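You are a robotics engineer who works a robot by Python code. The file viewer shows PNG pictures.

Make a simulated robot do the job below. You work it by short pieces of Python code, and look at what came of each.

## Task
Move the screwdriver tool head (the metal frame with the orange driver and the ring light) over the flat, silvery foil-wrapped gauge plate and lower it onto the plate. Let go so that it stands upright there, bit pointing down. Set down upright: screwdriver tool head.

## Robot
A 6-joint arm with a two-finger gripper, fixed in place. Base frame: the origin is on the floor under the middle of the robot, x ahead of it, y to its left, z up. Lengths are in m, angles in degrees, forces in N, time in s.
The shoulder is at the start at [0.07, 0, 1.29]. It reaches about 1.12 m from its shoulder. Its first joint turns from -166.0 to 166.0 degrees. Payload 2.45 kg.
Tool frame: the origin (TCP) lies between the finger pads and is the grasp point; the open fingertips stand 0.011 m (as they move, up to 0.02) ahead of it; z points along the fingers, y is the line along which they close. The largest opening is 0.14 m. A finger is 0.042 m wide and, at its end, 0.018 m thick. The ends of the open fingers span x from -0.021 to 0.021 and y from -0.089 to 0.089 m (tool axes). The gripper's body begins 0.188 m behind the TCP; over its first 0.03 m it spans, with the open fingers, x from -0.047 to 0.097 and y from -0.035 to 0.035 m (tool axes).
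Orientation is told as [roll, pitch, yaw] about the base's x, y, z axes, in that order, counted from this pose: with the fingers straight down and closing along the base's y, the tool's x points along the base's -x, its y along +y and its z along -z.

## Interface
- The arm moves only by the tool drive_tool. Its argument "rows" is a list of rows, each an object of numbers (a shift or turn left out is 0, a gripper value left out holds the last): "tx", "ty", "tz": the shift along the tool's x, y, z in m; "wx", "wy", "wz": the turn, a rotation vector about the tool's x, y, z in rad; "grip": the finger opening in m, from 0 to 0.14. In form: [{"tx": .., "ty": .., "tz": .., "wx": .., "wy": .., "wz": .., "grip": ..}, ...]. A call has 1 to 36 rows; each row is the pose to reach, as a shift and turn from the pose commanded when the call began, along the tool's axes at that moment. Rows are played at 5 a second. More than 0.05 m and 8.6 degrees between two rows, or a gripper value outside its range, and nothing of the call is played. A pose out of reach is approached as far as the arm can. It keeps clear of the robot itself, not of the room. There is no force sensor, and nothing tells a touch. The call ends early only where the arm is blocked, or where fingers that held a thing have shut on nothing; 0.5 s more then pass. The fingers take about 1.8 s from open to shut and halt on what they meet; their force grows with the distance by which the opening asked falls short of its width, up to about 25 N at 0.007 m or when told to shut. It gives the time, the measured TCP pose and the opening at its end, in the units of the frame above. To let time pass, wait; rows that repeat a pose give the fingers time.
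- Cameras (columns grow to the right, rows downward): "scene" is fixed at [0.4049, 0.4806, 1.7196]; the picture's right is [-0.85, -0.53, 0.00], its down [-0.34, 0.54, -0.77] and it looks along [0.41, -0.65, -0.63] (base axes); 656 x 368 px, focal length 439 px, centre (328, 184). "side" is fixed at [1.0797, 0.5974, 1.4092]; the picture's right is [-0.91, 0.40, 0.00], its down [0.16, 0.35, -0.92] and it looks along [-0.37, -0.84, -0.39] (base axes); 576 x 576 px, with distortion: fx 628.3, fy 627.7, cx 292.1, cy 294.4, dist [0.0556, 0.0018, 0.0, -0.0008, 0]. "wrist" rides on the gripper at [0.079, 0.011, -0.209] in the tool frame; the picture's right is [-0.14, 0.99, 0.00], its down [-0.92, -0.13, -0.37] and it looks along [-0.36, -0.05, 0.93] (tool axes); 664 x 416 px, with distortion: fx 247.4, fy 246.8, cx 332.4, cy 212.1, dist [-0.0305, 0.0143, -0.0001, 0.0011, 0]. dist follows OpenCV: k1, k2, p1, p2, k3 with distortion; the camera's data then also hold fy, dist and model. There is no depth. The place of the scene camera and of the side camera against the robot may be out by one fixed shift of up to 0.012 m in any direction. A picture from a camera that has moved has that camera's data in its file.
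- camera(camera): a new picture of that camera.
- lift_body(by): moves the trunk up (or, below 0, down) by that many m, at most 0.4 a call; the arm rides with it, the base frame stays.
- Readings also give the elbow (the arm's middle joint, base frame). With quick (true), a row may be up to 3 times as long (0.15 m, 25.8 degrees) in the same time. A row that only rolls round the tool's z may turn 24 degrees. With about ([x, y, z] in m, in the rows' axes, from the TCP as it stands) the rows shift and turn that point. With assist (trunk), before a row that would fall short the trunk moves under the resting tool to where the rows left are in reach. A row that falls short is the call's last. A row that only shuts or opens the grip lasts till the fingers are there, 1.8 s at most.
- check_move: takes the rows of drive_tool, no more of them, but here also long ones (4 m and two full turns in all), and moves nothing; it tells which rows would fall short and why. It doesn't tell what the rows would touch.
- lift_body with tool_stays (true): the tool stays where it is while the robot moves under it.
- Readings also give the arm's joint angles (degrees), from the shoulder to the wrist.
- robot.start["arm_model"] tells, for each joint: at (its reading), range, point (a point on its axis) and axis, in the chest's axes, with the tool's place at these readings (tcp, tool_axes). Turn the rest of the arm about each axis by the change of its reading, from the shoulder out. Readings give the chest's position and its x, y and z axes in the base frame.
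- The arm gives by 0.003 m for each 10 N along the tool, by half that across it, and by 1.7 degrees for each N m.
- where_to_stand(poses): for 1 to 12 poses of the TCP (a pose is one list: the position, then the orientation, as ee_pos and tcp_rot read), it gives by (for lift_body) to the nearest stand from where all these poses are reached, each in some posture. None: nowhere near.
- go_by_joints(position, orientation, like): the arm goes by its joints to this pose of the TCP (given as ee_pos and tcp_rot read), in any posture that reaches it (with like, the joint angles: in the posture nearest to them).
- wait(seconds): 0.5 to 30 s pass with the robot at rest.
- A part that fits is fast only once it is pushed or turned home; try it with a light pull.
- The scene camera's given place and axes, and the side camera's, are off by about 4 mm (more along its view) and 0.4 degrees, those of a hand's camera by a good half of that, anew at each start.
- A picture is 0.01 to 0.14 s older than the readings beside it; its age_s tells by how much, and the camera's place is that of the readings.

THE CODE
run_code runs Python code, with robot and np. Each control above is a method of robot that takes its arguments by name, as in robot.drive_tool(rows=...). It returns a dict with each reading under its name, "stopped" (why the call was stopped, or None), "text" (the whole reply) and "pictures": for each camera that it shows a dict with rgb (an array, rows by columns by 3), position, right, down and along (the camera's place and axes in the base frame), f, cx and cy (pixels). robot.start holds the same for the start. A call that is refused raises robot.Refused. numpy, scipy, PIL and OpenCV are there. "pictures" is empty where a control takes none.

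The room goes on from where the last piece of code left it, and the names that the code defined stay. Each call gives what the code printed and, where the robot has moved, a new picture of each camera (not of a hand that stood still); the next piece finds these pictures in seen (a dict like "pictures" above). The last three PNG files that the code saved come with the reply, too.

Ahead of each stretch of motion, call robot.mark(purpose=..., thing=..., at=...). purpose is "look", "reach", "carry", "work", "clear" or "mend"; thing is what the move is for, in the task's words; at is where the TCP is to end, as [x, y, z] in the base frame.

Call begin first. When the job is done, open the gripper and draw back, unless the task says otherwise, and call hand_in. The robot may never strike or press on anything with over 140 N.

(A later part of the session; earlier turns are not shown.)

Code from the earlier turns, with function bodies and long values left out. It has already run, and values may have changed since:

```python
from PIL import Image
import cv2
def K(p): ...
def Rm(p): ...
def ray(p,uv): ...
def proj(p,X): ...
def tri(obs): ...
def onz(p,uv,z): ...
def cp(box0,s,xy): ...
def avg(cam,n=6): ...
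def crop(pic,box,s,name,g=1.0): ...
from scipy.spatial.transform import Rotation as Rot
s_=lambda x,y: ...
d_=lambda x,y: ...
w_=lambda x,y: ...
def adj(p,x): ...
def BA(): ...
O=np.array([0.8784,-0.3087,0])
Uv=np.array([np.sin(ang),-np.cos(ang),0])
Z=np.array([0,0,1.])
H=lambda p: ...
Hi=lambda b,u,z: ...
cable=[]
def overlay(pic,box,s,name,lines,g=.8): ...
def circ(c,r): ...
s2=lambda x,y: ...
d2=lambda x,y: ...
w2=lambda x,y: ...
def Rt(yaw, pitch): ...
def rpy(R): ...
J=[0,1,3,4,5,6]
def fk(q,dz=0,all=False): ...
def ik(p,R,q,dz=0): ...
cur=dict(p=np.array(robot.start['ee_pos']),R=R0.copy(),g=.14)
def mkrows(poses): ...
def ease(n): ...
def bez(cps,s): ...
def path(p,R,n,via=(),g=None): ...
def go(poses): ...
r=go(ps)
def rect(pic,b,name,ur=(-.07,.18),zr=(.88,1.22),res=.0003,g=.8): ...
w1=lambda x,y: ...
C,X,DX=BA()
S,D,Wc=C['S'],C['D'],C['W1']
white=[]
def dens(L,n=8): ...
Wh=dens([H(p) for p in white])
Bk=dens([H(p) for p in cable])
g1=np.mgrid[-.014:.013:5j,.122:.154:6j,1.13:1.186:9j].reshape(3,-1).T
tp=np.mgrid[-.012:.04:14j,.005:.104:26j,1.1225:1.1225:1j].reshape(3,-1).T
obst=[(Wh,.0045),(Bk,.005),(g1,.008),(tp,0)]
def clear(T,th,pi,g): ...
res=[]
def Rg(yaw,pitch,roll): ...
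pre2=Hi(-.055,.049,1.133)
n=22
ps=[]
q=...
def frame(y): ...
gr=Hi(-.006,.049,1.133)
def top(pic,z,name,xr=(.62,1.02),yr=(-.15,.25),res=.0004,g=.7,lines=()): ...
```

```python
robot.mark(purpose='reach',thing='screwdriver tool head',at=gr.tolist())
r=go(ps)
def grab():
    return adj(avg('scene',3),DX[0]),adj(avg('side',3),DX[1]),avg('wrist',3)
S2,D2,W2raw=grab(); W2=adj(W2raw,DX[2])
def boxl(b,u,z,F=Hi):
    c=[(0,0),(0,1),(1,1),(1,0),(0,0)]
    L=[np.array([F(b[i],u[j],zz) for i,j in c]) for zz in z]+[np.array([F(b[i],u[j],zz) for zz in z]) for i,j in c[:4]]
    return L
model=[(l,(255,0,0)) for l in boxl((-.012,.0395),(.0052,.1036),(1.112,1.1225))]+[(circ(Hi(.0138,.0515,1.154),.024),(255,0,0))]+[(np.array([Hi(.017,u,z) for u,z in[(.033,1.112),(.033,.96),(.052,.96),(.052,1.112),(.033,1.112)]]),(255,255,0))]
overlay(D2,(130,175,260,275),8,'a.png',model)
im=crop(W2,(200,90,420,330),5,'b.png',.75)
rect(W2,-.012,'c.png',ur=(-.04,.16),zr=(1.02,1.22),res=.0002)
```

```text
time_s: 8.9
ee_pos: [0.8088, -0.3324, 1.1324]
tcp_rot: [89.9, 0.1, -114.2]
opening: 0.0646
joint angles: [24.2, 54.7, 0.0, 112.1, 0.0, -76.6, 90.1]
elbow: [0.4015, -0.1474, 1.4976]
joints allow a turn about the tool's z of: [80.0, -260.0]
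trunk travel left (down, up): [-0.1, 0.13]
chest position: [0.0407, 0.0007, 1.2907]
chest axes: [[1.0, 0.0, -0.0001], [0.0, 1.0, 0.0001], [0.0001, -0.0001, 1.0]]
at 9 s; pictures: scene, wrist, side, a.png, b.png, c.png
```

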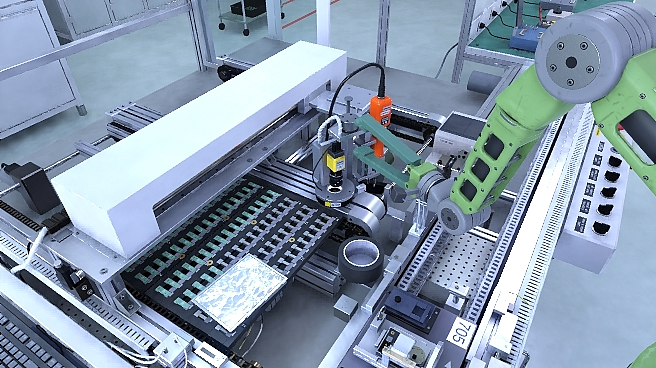

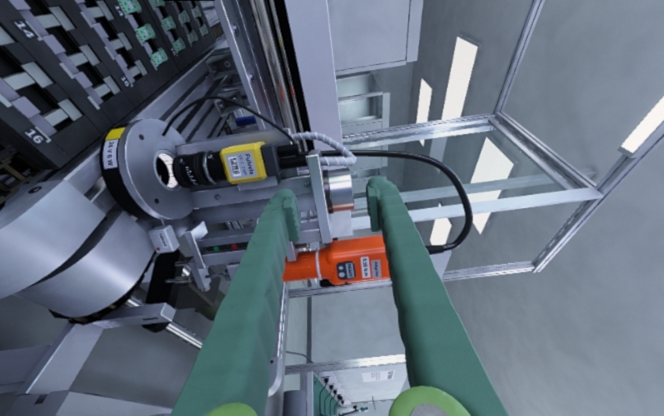

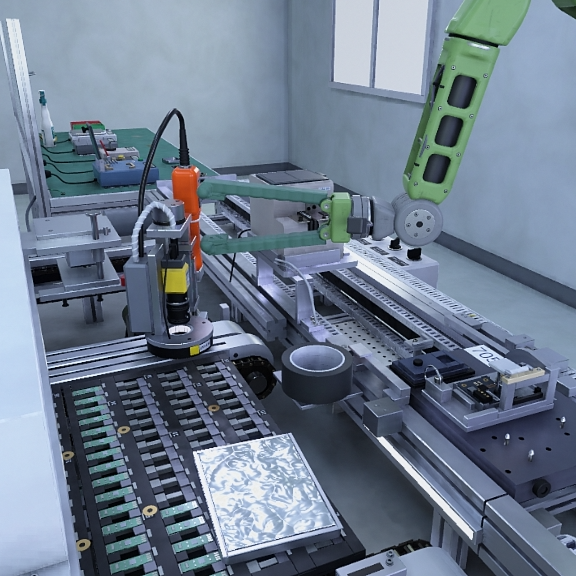

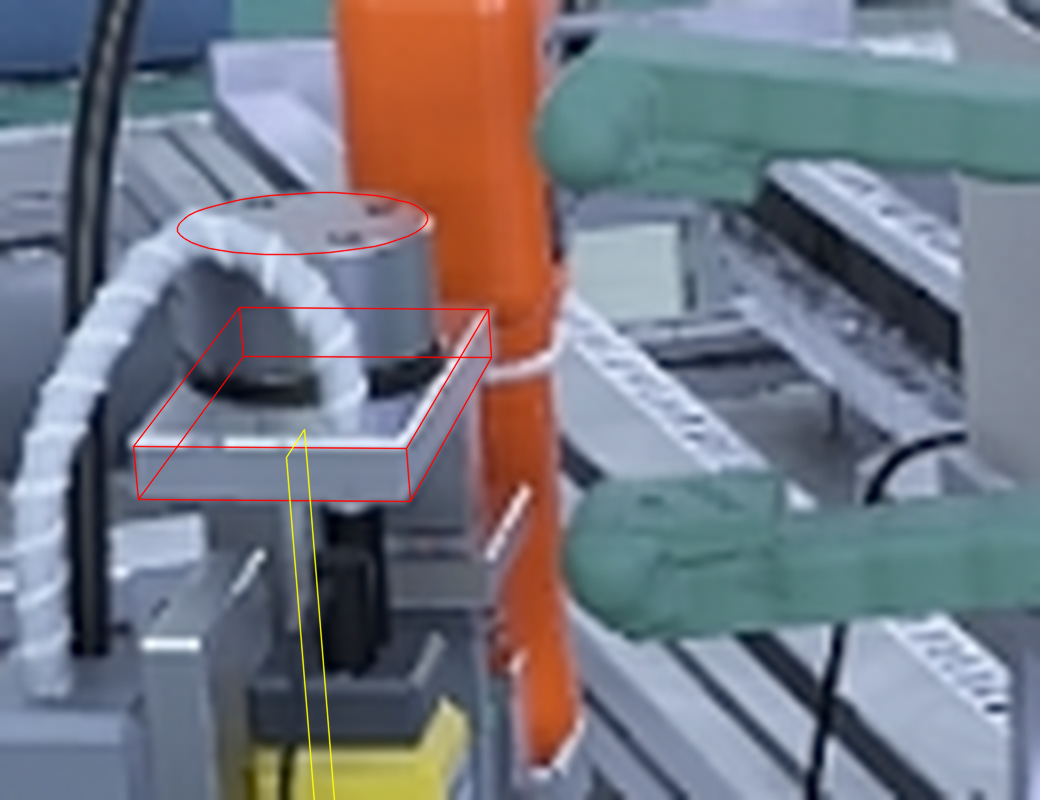

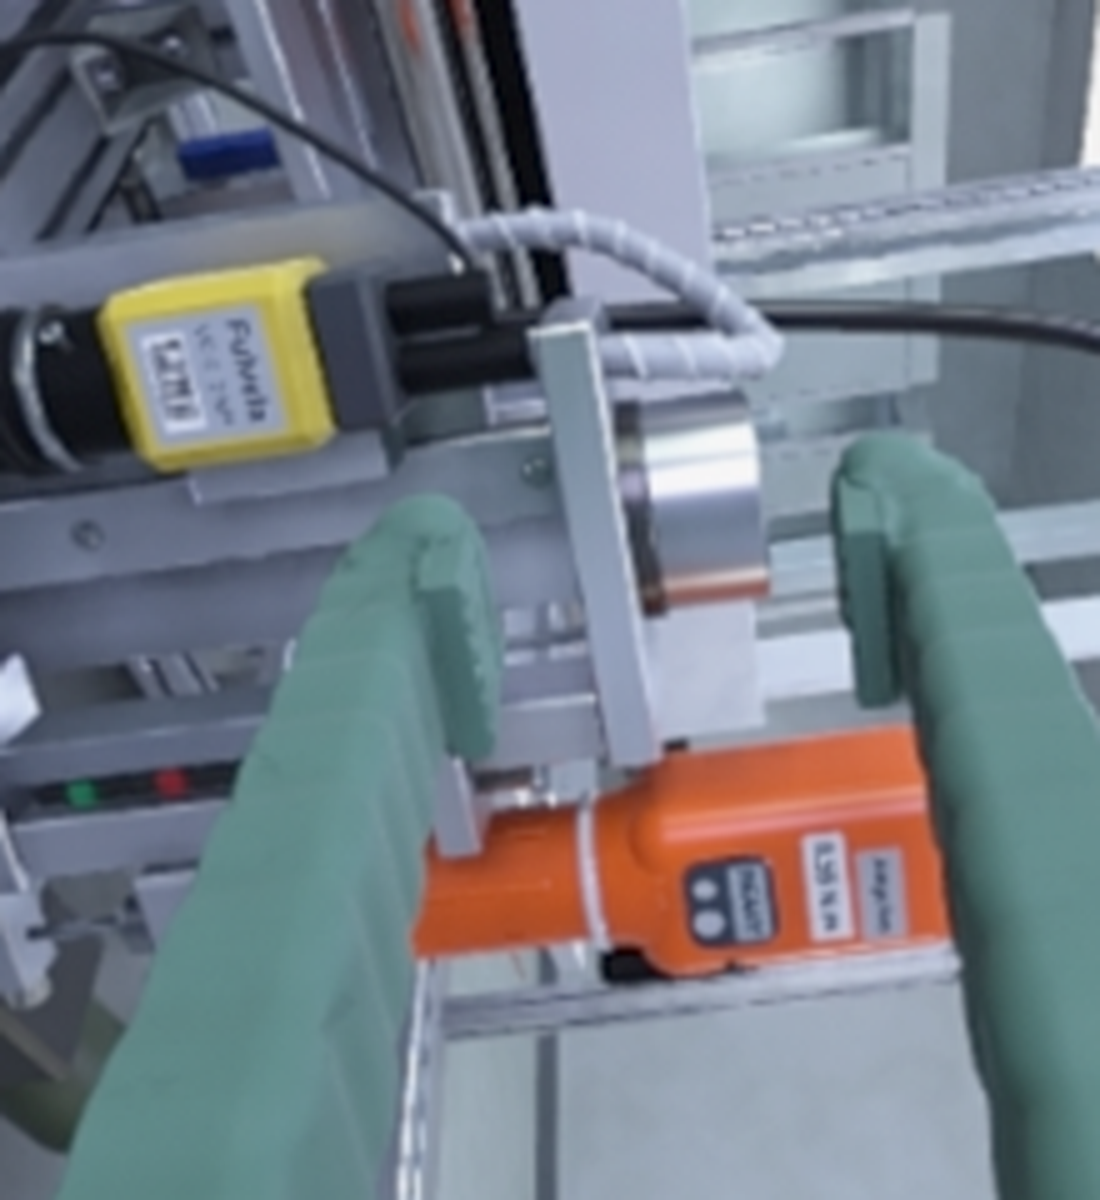

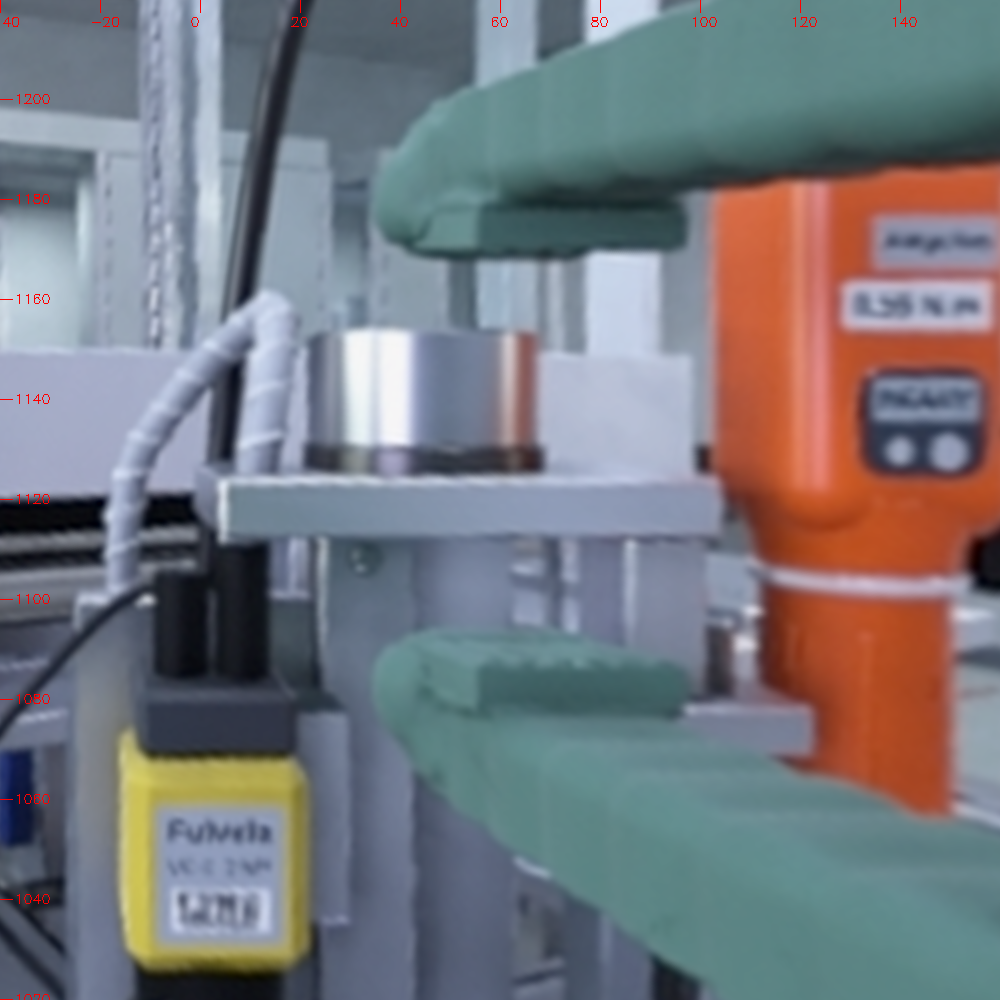

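```python
w3=lambda x,y:cp((200,90),5,(x,y)); d3=lambda x,y:cp((130,175),8,(x,y))
def onu(pic,uv,u):
    o,v=ray(pic,uv);return H(o+v*(u-(o-O)@Uv)/(v@Uv))
for n,ob in dict(screw=[(Wc,w1(572,475)),(W2,w3(88,535)),(C['W0'],w_(417,435))],tpfl=[(Wc,w1(812,814)),(W2,w3(587,323)),(D,d_(425,243))],tpfr=[(Wc,w1(282,882)),(W2,w3(655,762))],spacer=[(Wc,w1(620,530)),(W2,w3(192,503))],red=[(Wc,w1(320,470)),(W2,w3(170,783)),(S,s_(595,520))]).items():
    Xx,e=tri(ob);print(n,H(Xx),e)
print('upper screw',onu(W2,w3(537,470),.042))
print('tips',onu(D2,d3(538,135),.033),onu(D2,d3(562,565),.033),'pad rear',onu(D2,d3(752,205),.031),onu(D2,d3(770,500),.031),onu(D2,d3(783,475),.066),'pad front',onu(D2,d3(610,195),.031))
print(H(np.array(r['ee_pos'])))
rect(W2,0,'a.png',ur=(-.07,.18),zr=(.88,1.06),res=.0002,g=.6)
```

```text
screw [0.0168 0.0408 0.9936] [array([-0.1,  0.5]), array([-0.9,  0.6]), array([0.3, 0.2])]
tpfl [-0.0123  0.0047  1.1234] [array([0.5, 0.1]), array([-0.1,  0.7]), array([0., 0.])]
tpfr [-0.013   0.1035  1.123 ] [array([0., 0.]), array([-0.,  0.])]
spacer [0.0013 0.0321 1.029 ] [array([-0.3, -0.1]), array([ 0.1, -0.4])]
red [-0.0092  0.0959  1.0092] [array([0.2, 0.4]), array([0.1, 0.2]), array([0.1, 0.2])]
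upper screw [0.0264 0.042  1.1028]
tips [-0.0362  0.033   1.1762] [-0.0357  0.033   1.0901] pad rear [-0.0766  0.031   1.1633] [-0.0775  0.031   1.1044] [-0.0762  0.066   1.0985] pad front [-0.0495  0.031   1.1651]
[-0.0537  0.0502  1.1324]
at 9 s; pictures: a.png
```

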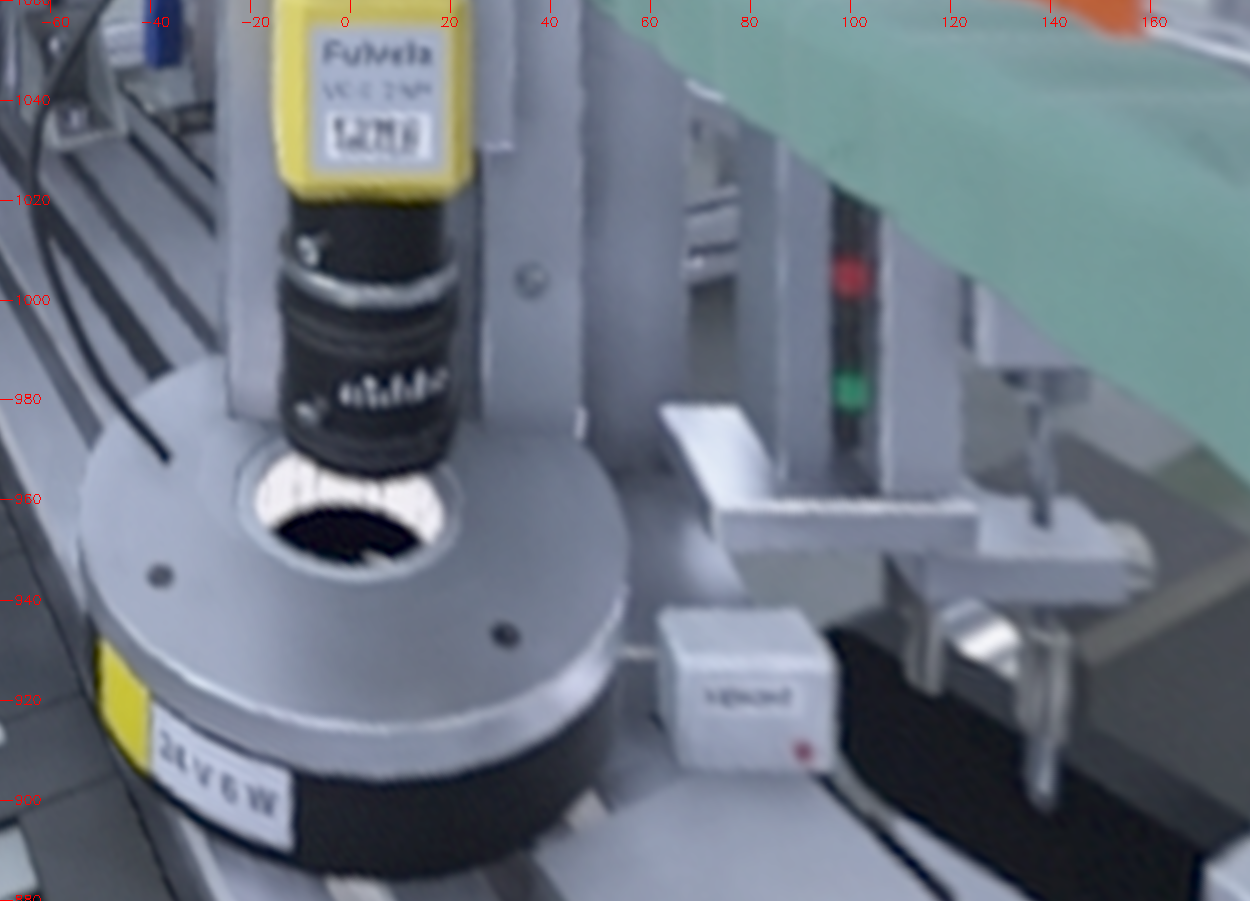

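```python
gr=Hi(-.007,.0478,1.134)
robot.mark(purpose='reach',thing='screwdriver tool head',at=gr.tolist())
ps=path(gr,cur['R'],8,g=.06)
ps=[(p,R,.06) for p,R,g in ps]
r=go(ps); print(H(np.array(r['ee_pos'])))
S3,D3,W3raw=grab(); W3=adj(W3raw,DX[2])
overlay(D3,(130,175,260,275),8,'a.png',model)
rect(W3,-.012,'c.png',ur=(-.04,.16),zr=(1.02,1.22),res=.0002)
```

```text
time_s: 10.7
ee_pos: [0.8535, -0.3505, 1.133]
tcp_rot: [89.9, 0.1, -114.2]
opening: 0.0606
joint angles: [24.0, 57.3, 0.0, 103.1, 0.2, -70.4, 90.1]
elbow: [0.4088, -0.1526, 1.4812]
joints allow a turn about the tool's z of: [80.0, -260.0]
trunk travel left (down, up): [-0.1, 0.13]
chest position: [0.0407, 0.0008, 1.2907]
chest axes: [[1.0, 0.0, -0.0001], [0.0, 1.0, 0.0], [0.0001, 0.0, 1.0]]
[-0.0055  0.0483  1.133 ]
at 11 s; pictures: scene, wrist, side, a.png, c.png
```

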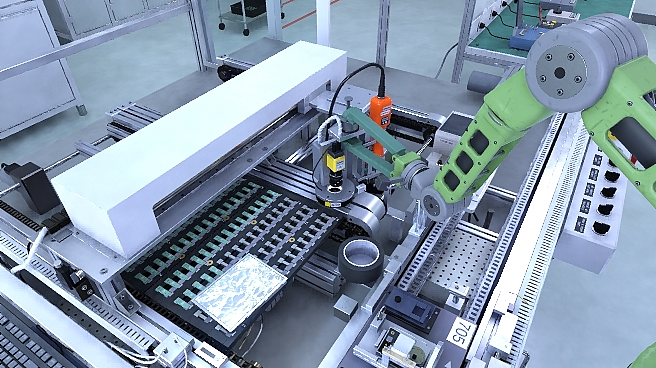

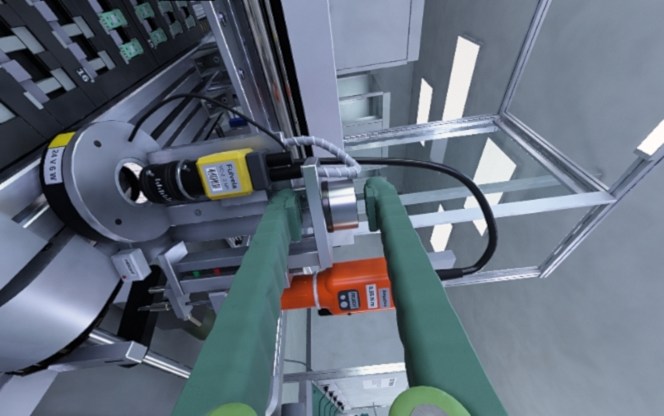

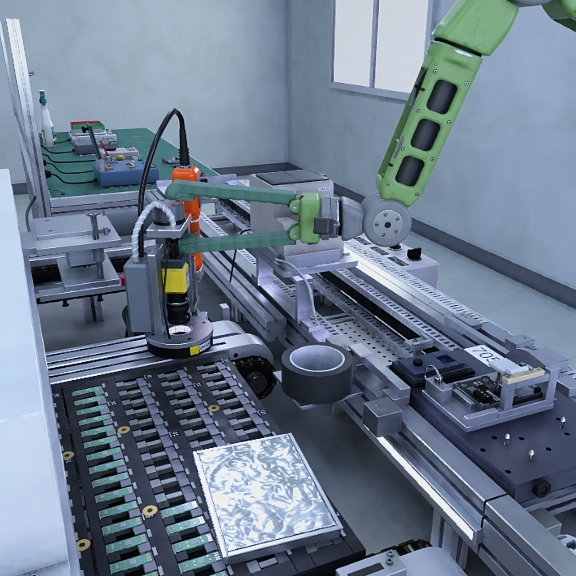

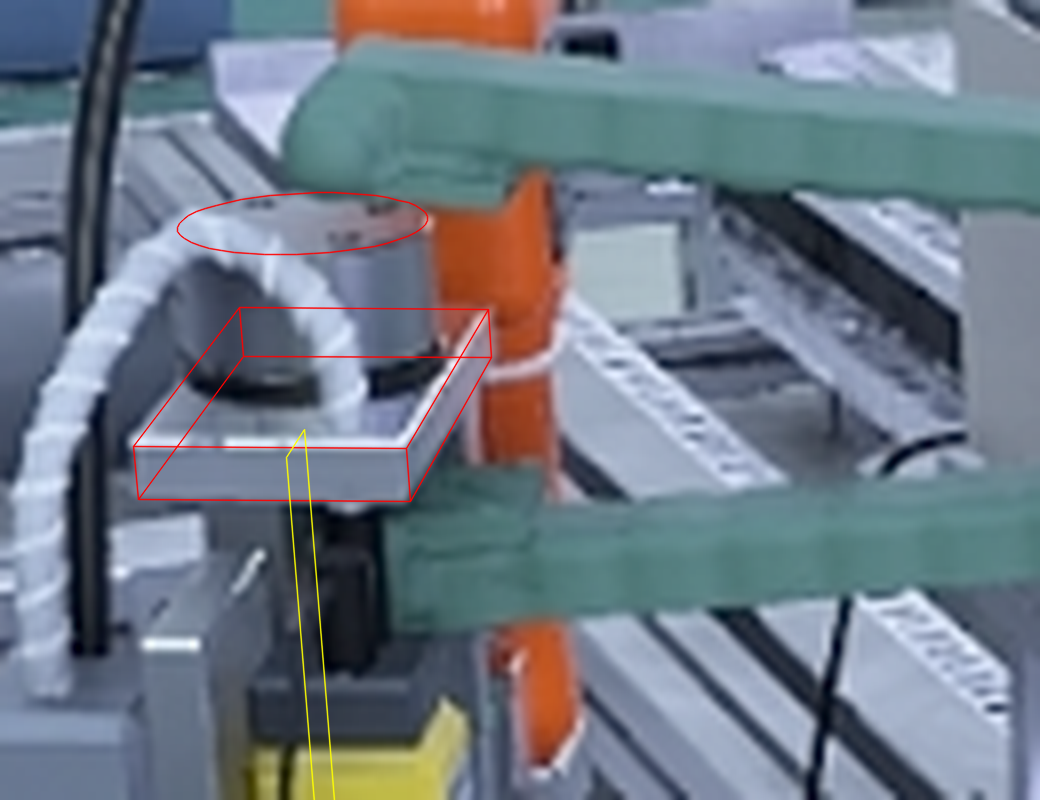

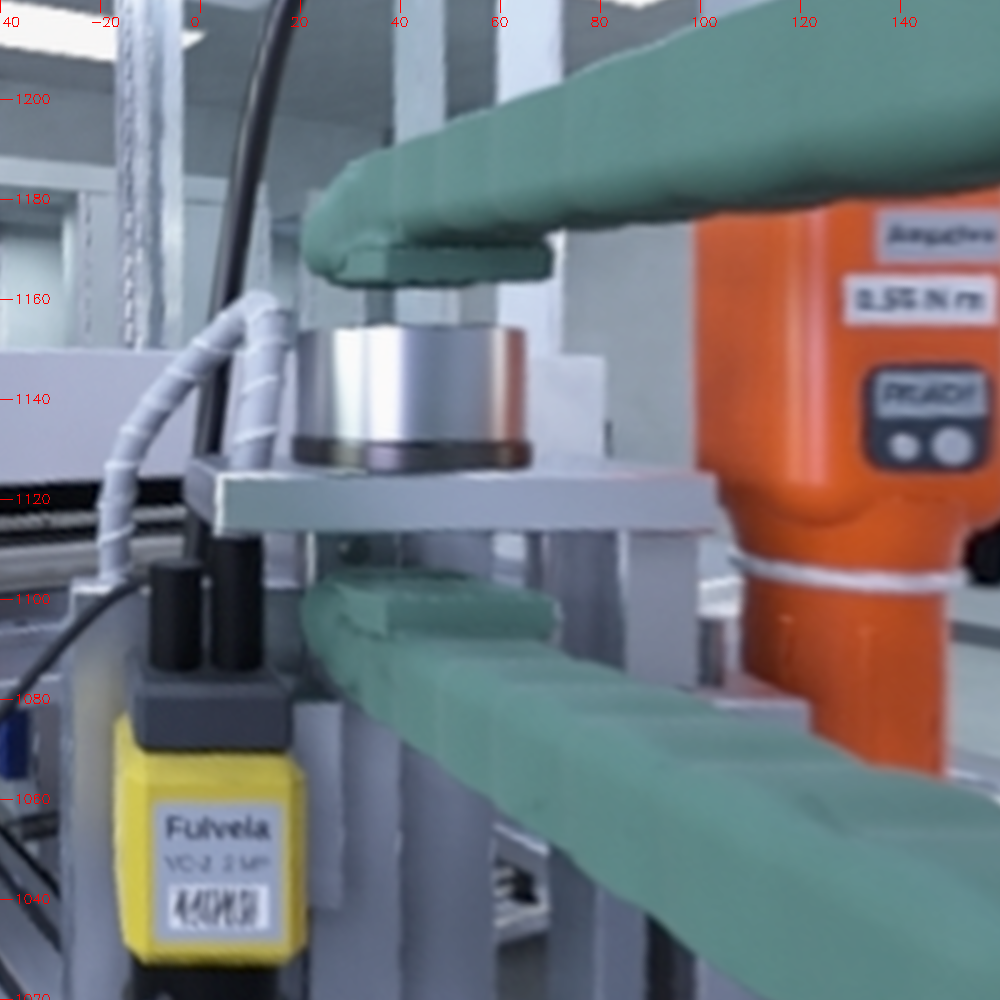

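```python
r=go([(cur['p'],cur['R'],0.0)]); print(H(np.array(r['ee_pos'])))
S4,D4,W4raw=grab(); W4=adj(W4raw,DX[2]); r4=r
overlay(D4,(130,175,260,275),8,'a.png',model)
rect(W4,-.012,'c.png',ur=(-.04,.16),zr=(1.02,1.22),res=.0002)
```

```text
time_s: 12.2
ee_pos: [0.855, -0.3496, 1.134]
tcp_rot: [90.0, 0.1, -114.2]
opening: 0.0419
joint angles: [24.0, 57.2, 0.0, 103.1, 0.1, -70.4, 90.1]
elbow: [0.4099, -0.146, 1.4824]
joints allow a turn about the tool's z of: [80.0, -260.0]
trunk travel left (down, up): [-0.1, 0.13]
chest position: [0.0404, 0.0009, 1.2907]
chest axes: [[1.0, 0.0, 0.0002], [0.0, 1.0, -0.0001], [-0.0002, 0.0001, 1.0]]
[-0.0045  0.0469  1.134 ]
at 12 s; pictures: scene, wrist, side, a.png, c.png
```

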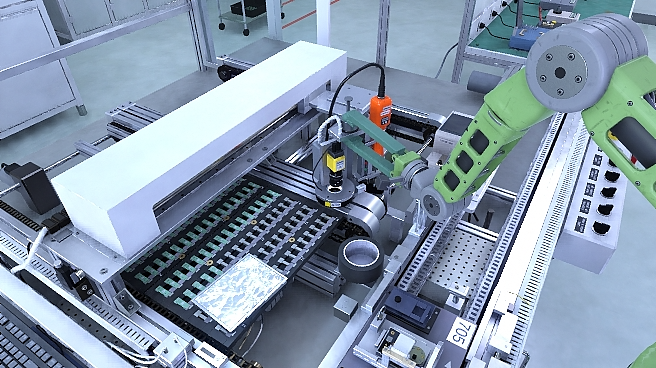

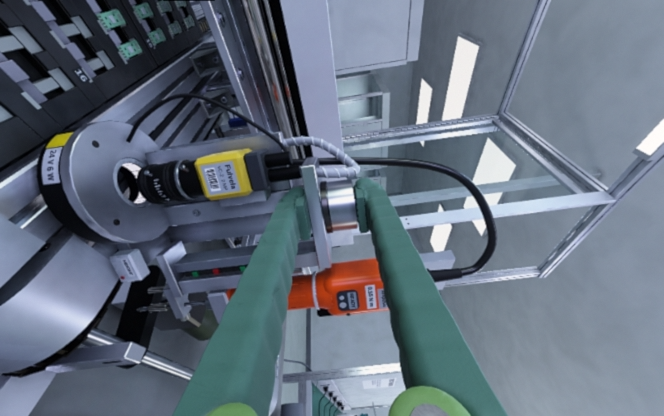

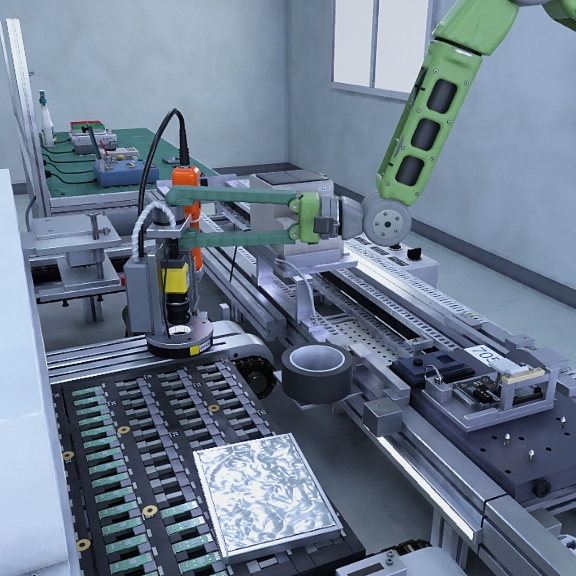

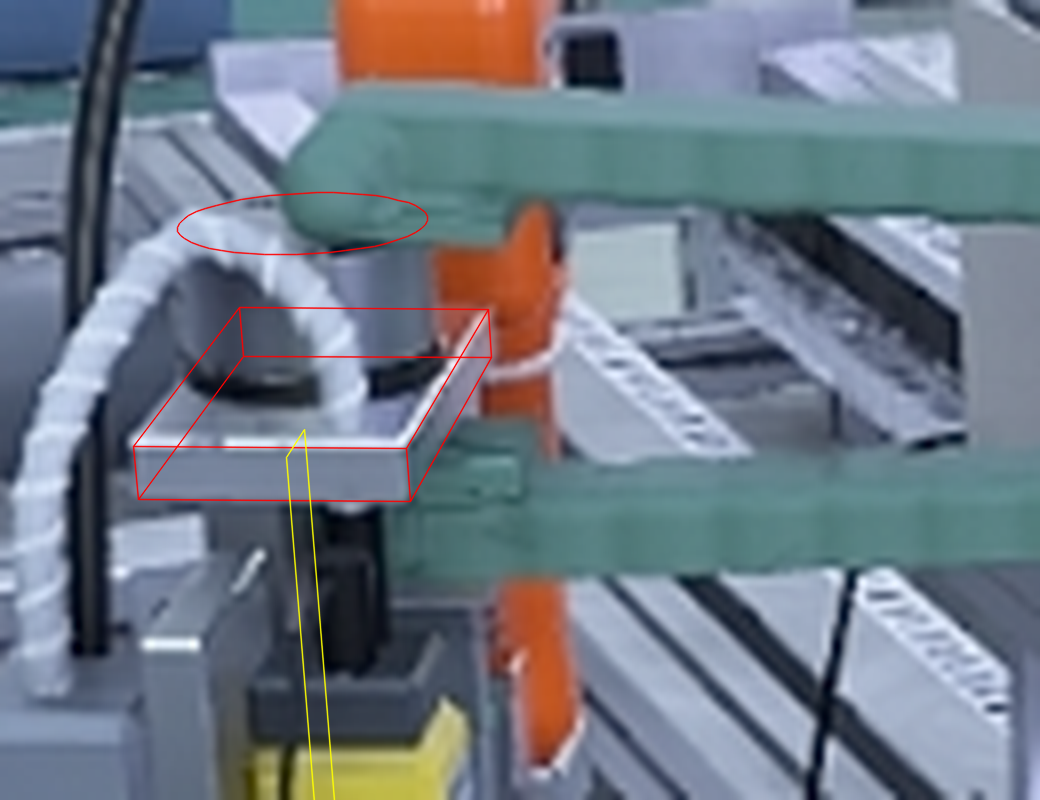

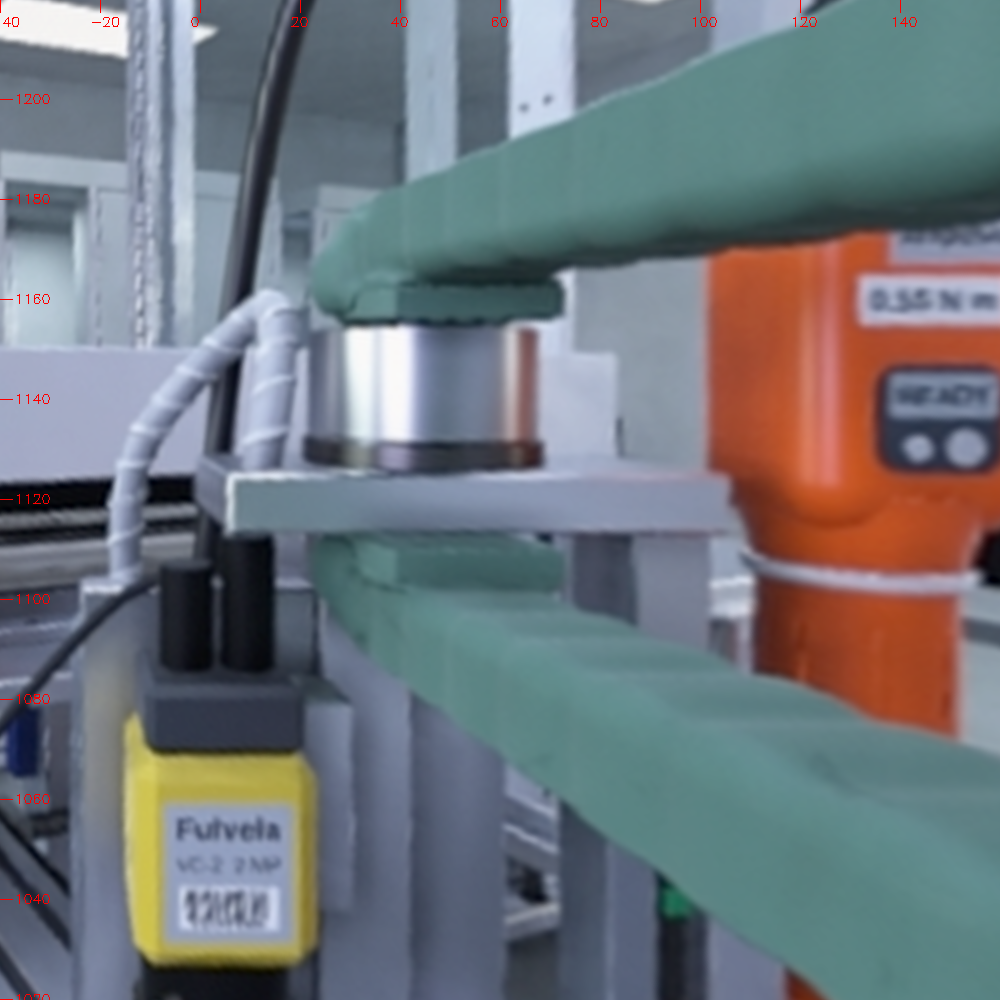

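```python
yP=-56; bP,uP=frame(yP); ringP=np.array([.887,.083,0])
place=ringP+.0478*uP-.007*bP+[0,0,1.138]
robot.mark(purpose='carry',thing='screwdriver tool head',at=place.tolist())
r=go(path(cur['p']+[0,0,.025],cur['R'],6)); print(H(np.array(r['ee_pos'])))
S5,D5,W5raw=grab(); W5=adj(W5raw,DX[2])
up=lambda m,dz:[(l+[0,0,dz],c) for l,c in m]
model2=model[:-1]+[(circ(Hi(0,0,.960),.055),(255,0,0)),(circ(Hi(0,0,.934),.053),(255,255,0))]
overlay(D5,(110,160,260,370),5,'a.png',up(model2,.024))
a=np.dstack([W4['rgb'].mean(2),W5['rgb'].mean(2),W5['rgb'].mean(2)]).astype(np.uint8)
crop({'rgb':a},(20,80,520,350),3,'b.png',.8)
```

```text
time_s: 14.0
ee_pos: [0.8547, -0.3502, 1.1566]
tcp_rot: [89.4, 0.2, -114.2]
opening: 0.0419
joint angles: [24.1, 53.9, 0.0, 104.6, 0.1, -68.0, 90.1]
elbow: [0.4005, -0.1451, 1.5024]
joints allow a turn about the tool's z of: [80.0, -260.0]
trunk travel left (down, up): [-0.1, 0.13]
chest position: [0.0416, -0.0014, 1.2906]
chest axes: [[1.0, 0.0, -0.0014], [0.0, 1.0, 0.0006], [0.0014, -0.0006, 1.0]]
[-0.0045  0.0476  1.1566]
at 14 s; pictures: scene, wrist, side, a.png, b.png
```

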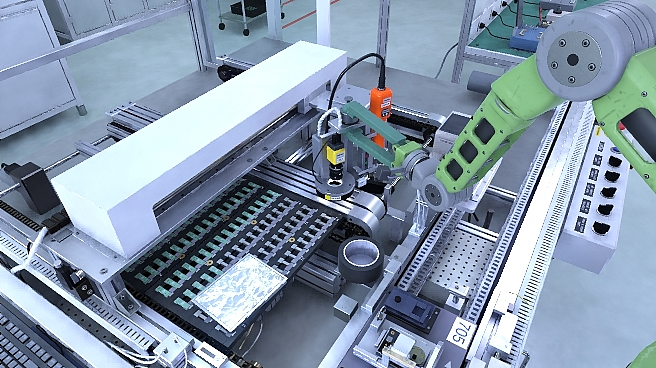

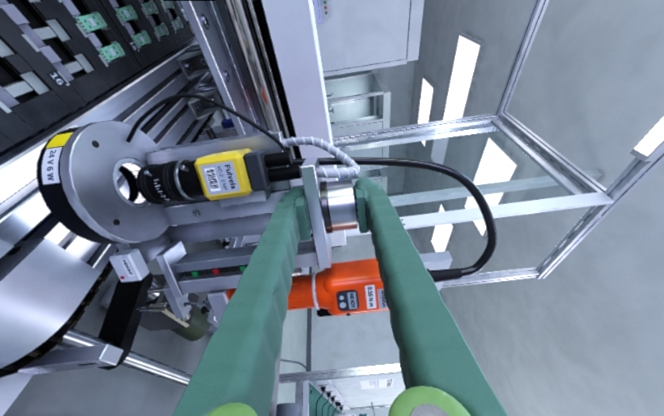

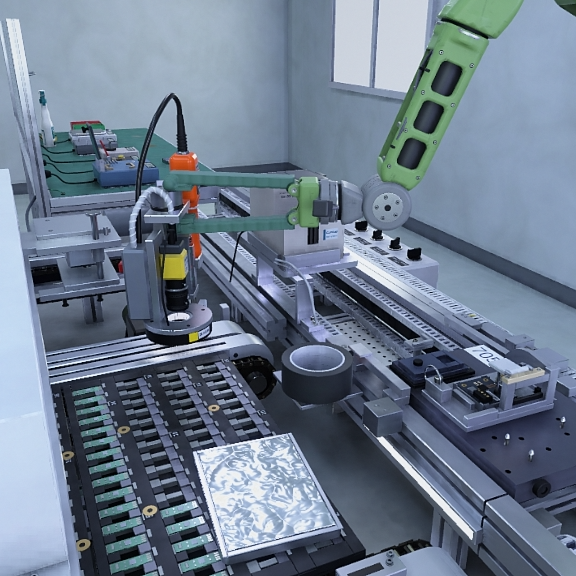

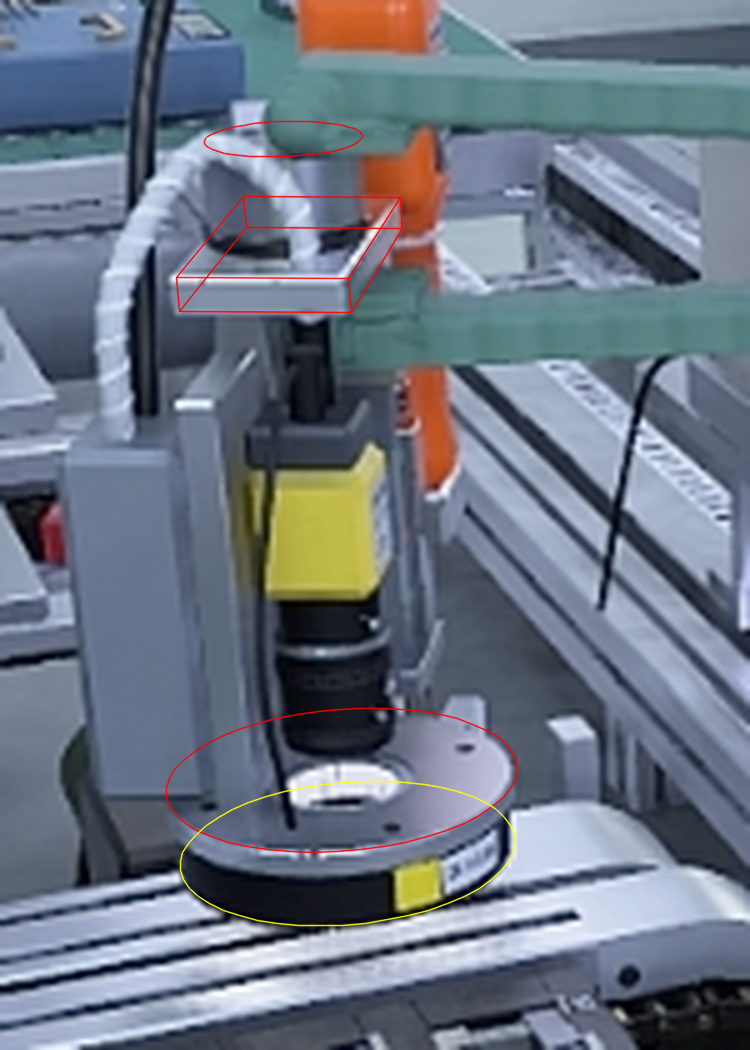

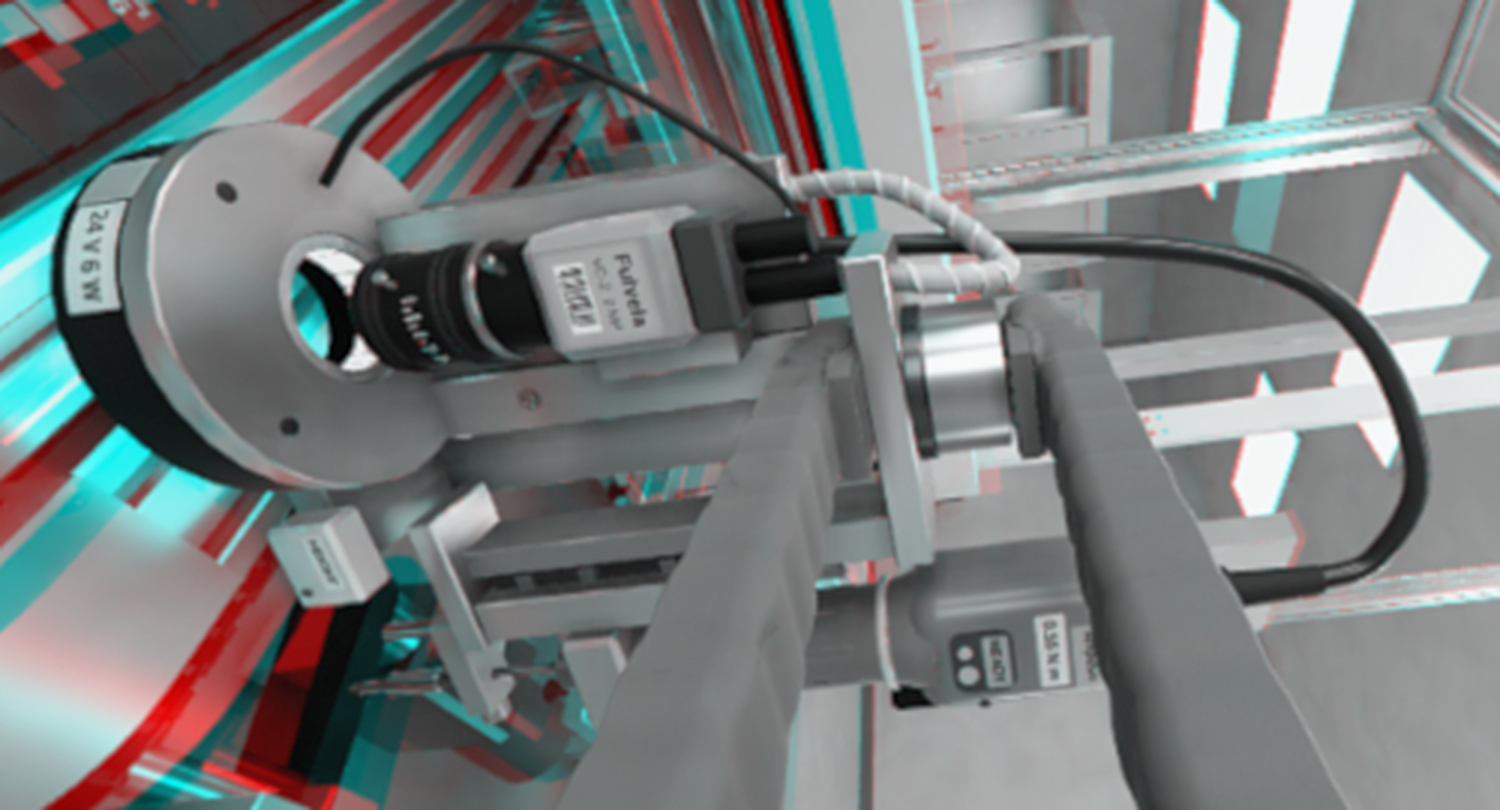

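```python
yP=-55; bP,uP=frame(yP); ringP=np.array([.888,.097,0])
place=ringP+.0478*uP-.007*bP+[0,0,1.138]
hover=place+[0,0,.035]
robot.mark(purpose='carry',thing='screwdriver tool head',at=place.tolist())
n=28;p0=cur['p'].copy();ps=[]
ss=.5*ease(n)+.5*np.arange(1,n+1)/n
for s in ss:
    p=bez([p0,np.r_[p0[:2],1.25],np.r_[hover[:2],1.235],hover],s);k=3*s*s-2*s**3
    ps.append((p,Rg(-24.3+(yP+24.3)*k,-.5*k,90),None))
R4=Rg(-24.3,0,90); bit_t=R4.T@(X['bit']-gr)
print(np.array([p+R@bit_t for p,R,g in ps])[1::2].round(3))
ck=robot.check_move(rows=mkrows(ps));print(ck['text'])
if 'every row is in reach' in ck['text']:
    r=go(ps)
    S6,D6,W6raw=grab(); W6=adj(W6raw,DX[2])
    crop(D6,(150,300,400,576),4,'a.png',.8);crop(S6,(180,190,330,345),7,'b.png',.8)
    a=np.dstack([W4['rgb'].mean(2),W6['rgb'].mean(2),W6['rgb'].mean(2)]).astype(np.uint8)
    crop({'rgb':a},(0,60,500,350),3,'c.png',.8)
```

```text
[[ 0.824 -0.436  0.932]
 [ 0.823 -0.427  0.944]
 [ 0.82  -0.408  0.957]
 [ 0.817 -0.376  0.969]
 [ 0.811 -0.332  0.978]
 [ 0.805 -0.277  0.983]
 [ 0.799 -0.216  0.985]
 [ 0.792 -0.155  0.983]
 [ 0.787 -0.099  0.978]
 [ 0.782 -0.054  0.97 ]
 [ 0.779 -0.021  0.961]
 [ 0.777 -0.001  0.952]
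 [ 0.776  0.009  0.943]
 [ 0.776  0.011  0.935]]
every row is in reach
time_s: 20.8
ee_pos: [0.8452, 0.0758, 1.1716]
tcp_rot: [90.3, -0.3, -145.0]
opening: 0.0419
joint angles: [-29.7, 65.0, 0.0, 73.1, 85.8, -86.8, 48.0]
elbow: [0.4134, 0.1977, 1.4297]
joints allow a turn about the tool's z of: [120.0, -220.0]
trunk travel left (down, up): [-0.1, 0.13]
chest position: [0.0412, -0.0006, 1.2907]
chest axes: [[1.0, 0.0, -0.0011], [0.0, 1.0, 0.0], [0.0011, 0.0, 1.0]]
at 21 s; pictures: scene, wrist, side, a.png, b.png, c.png
```

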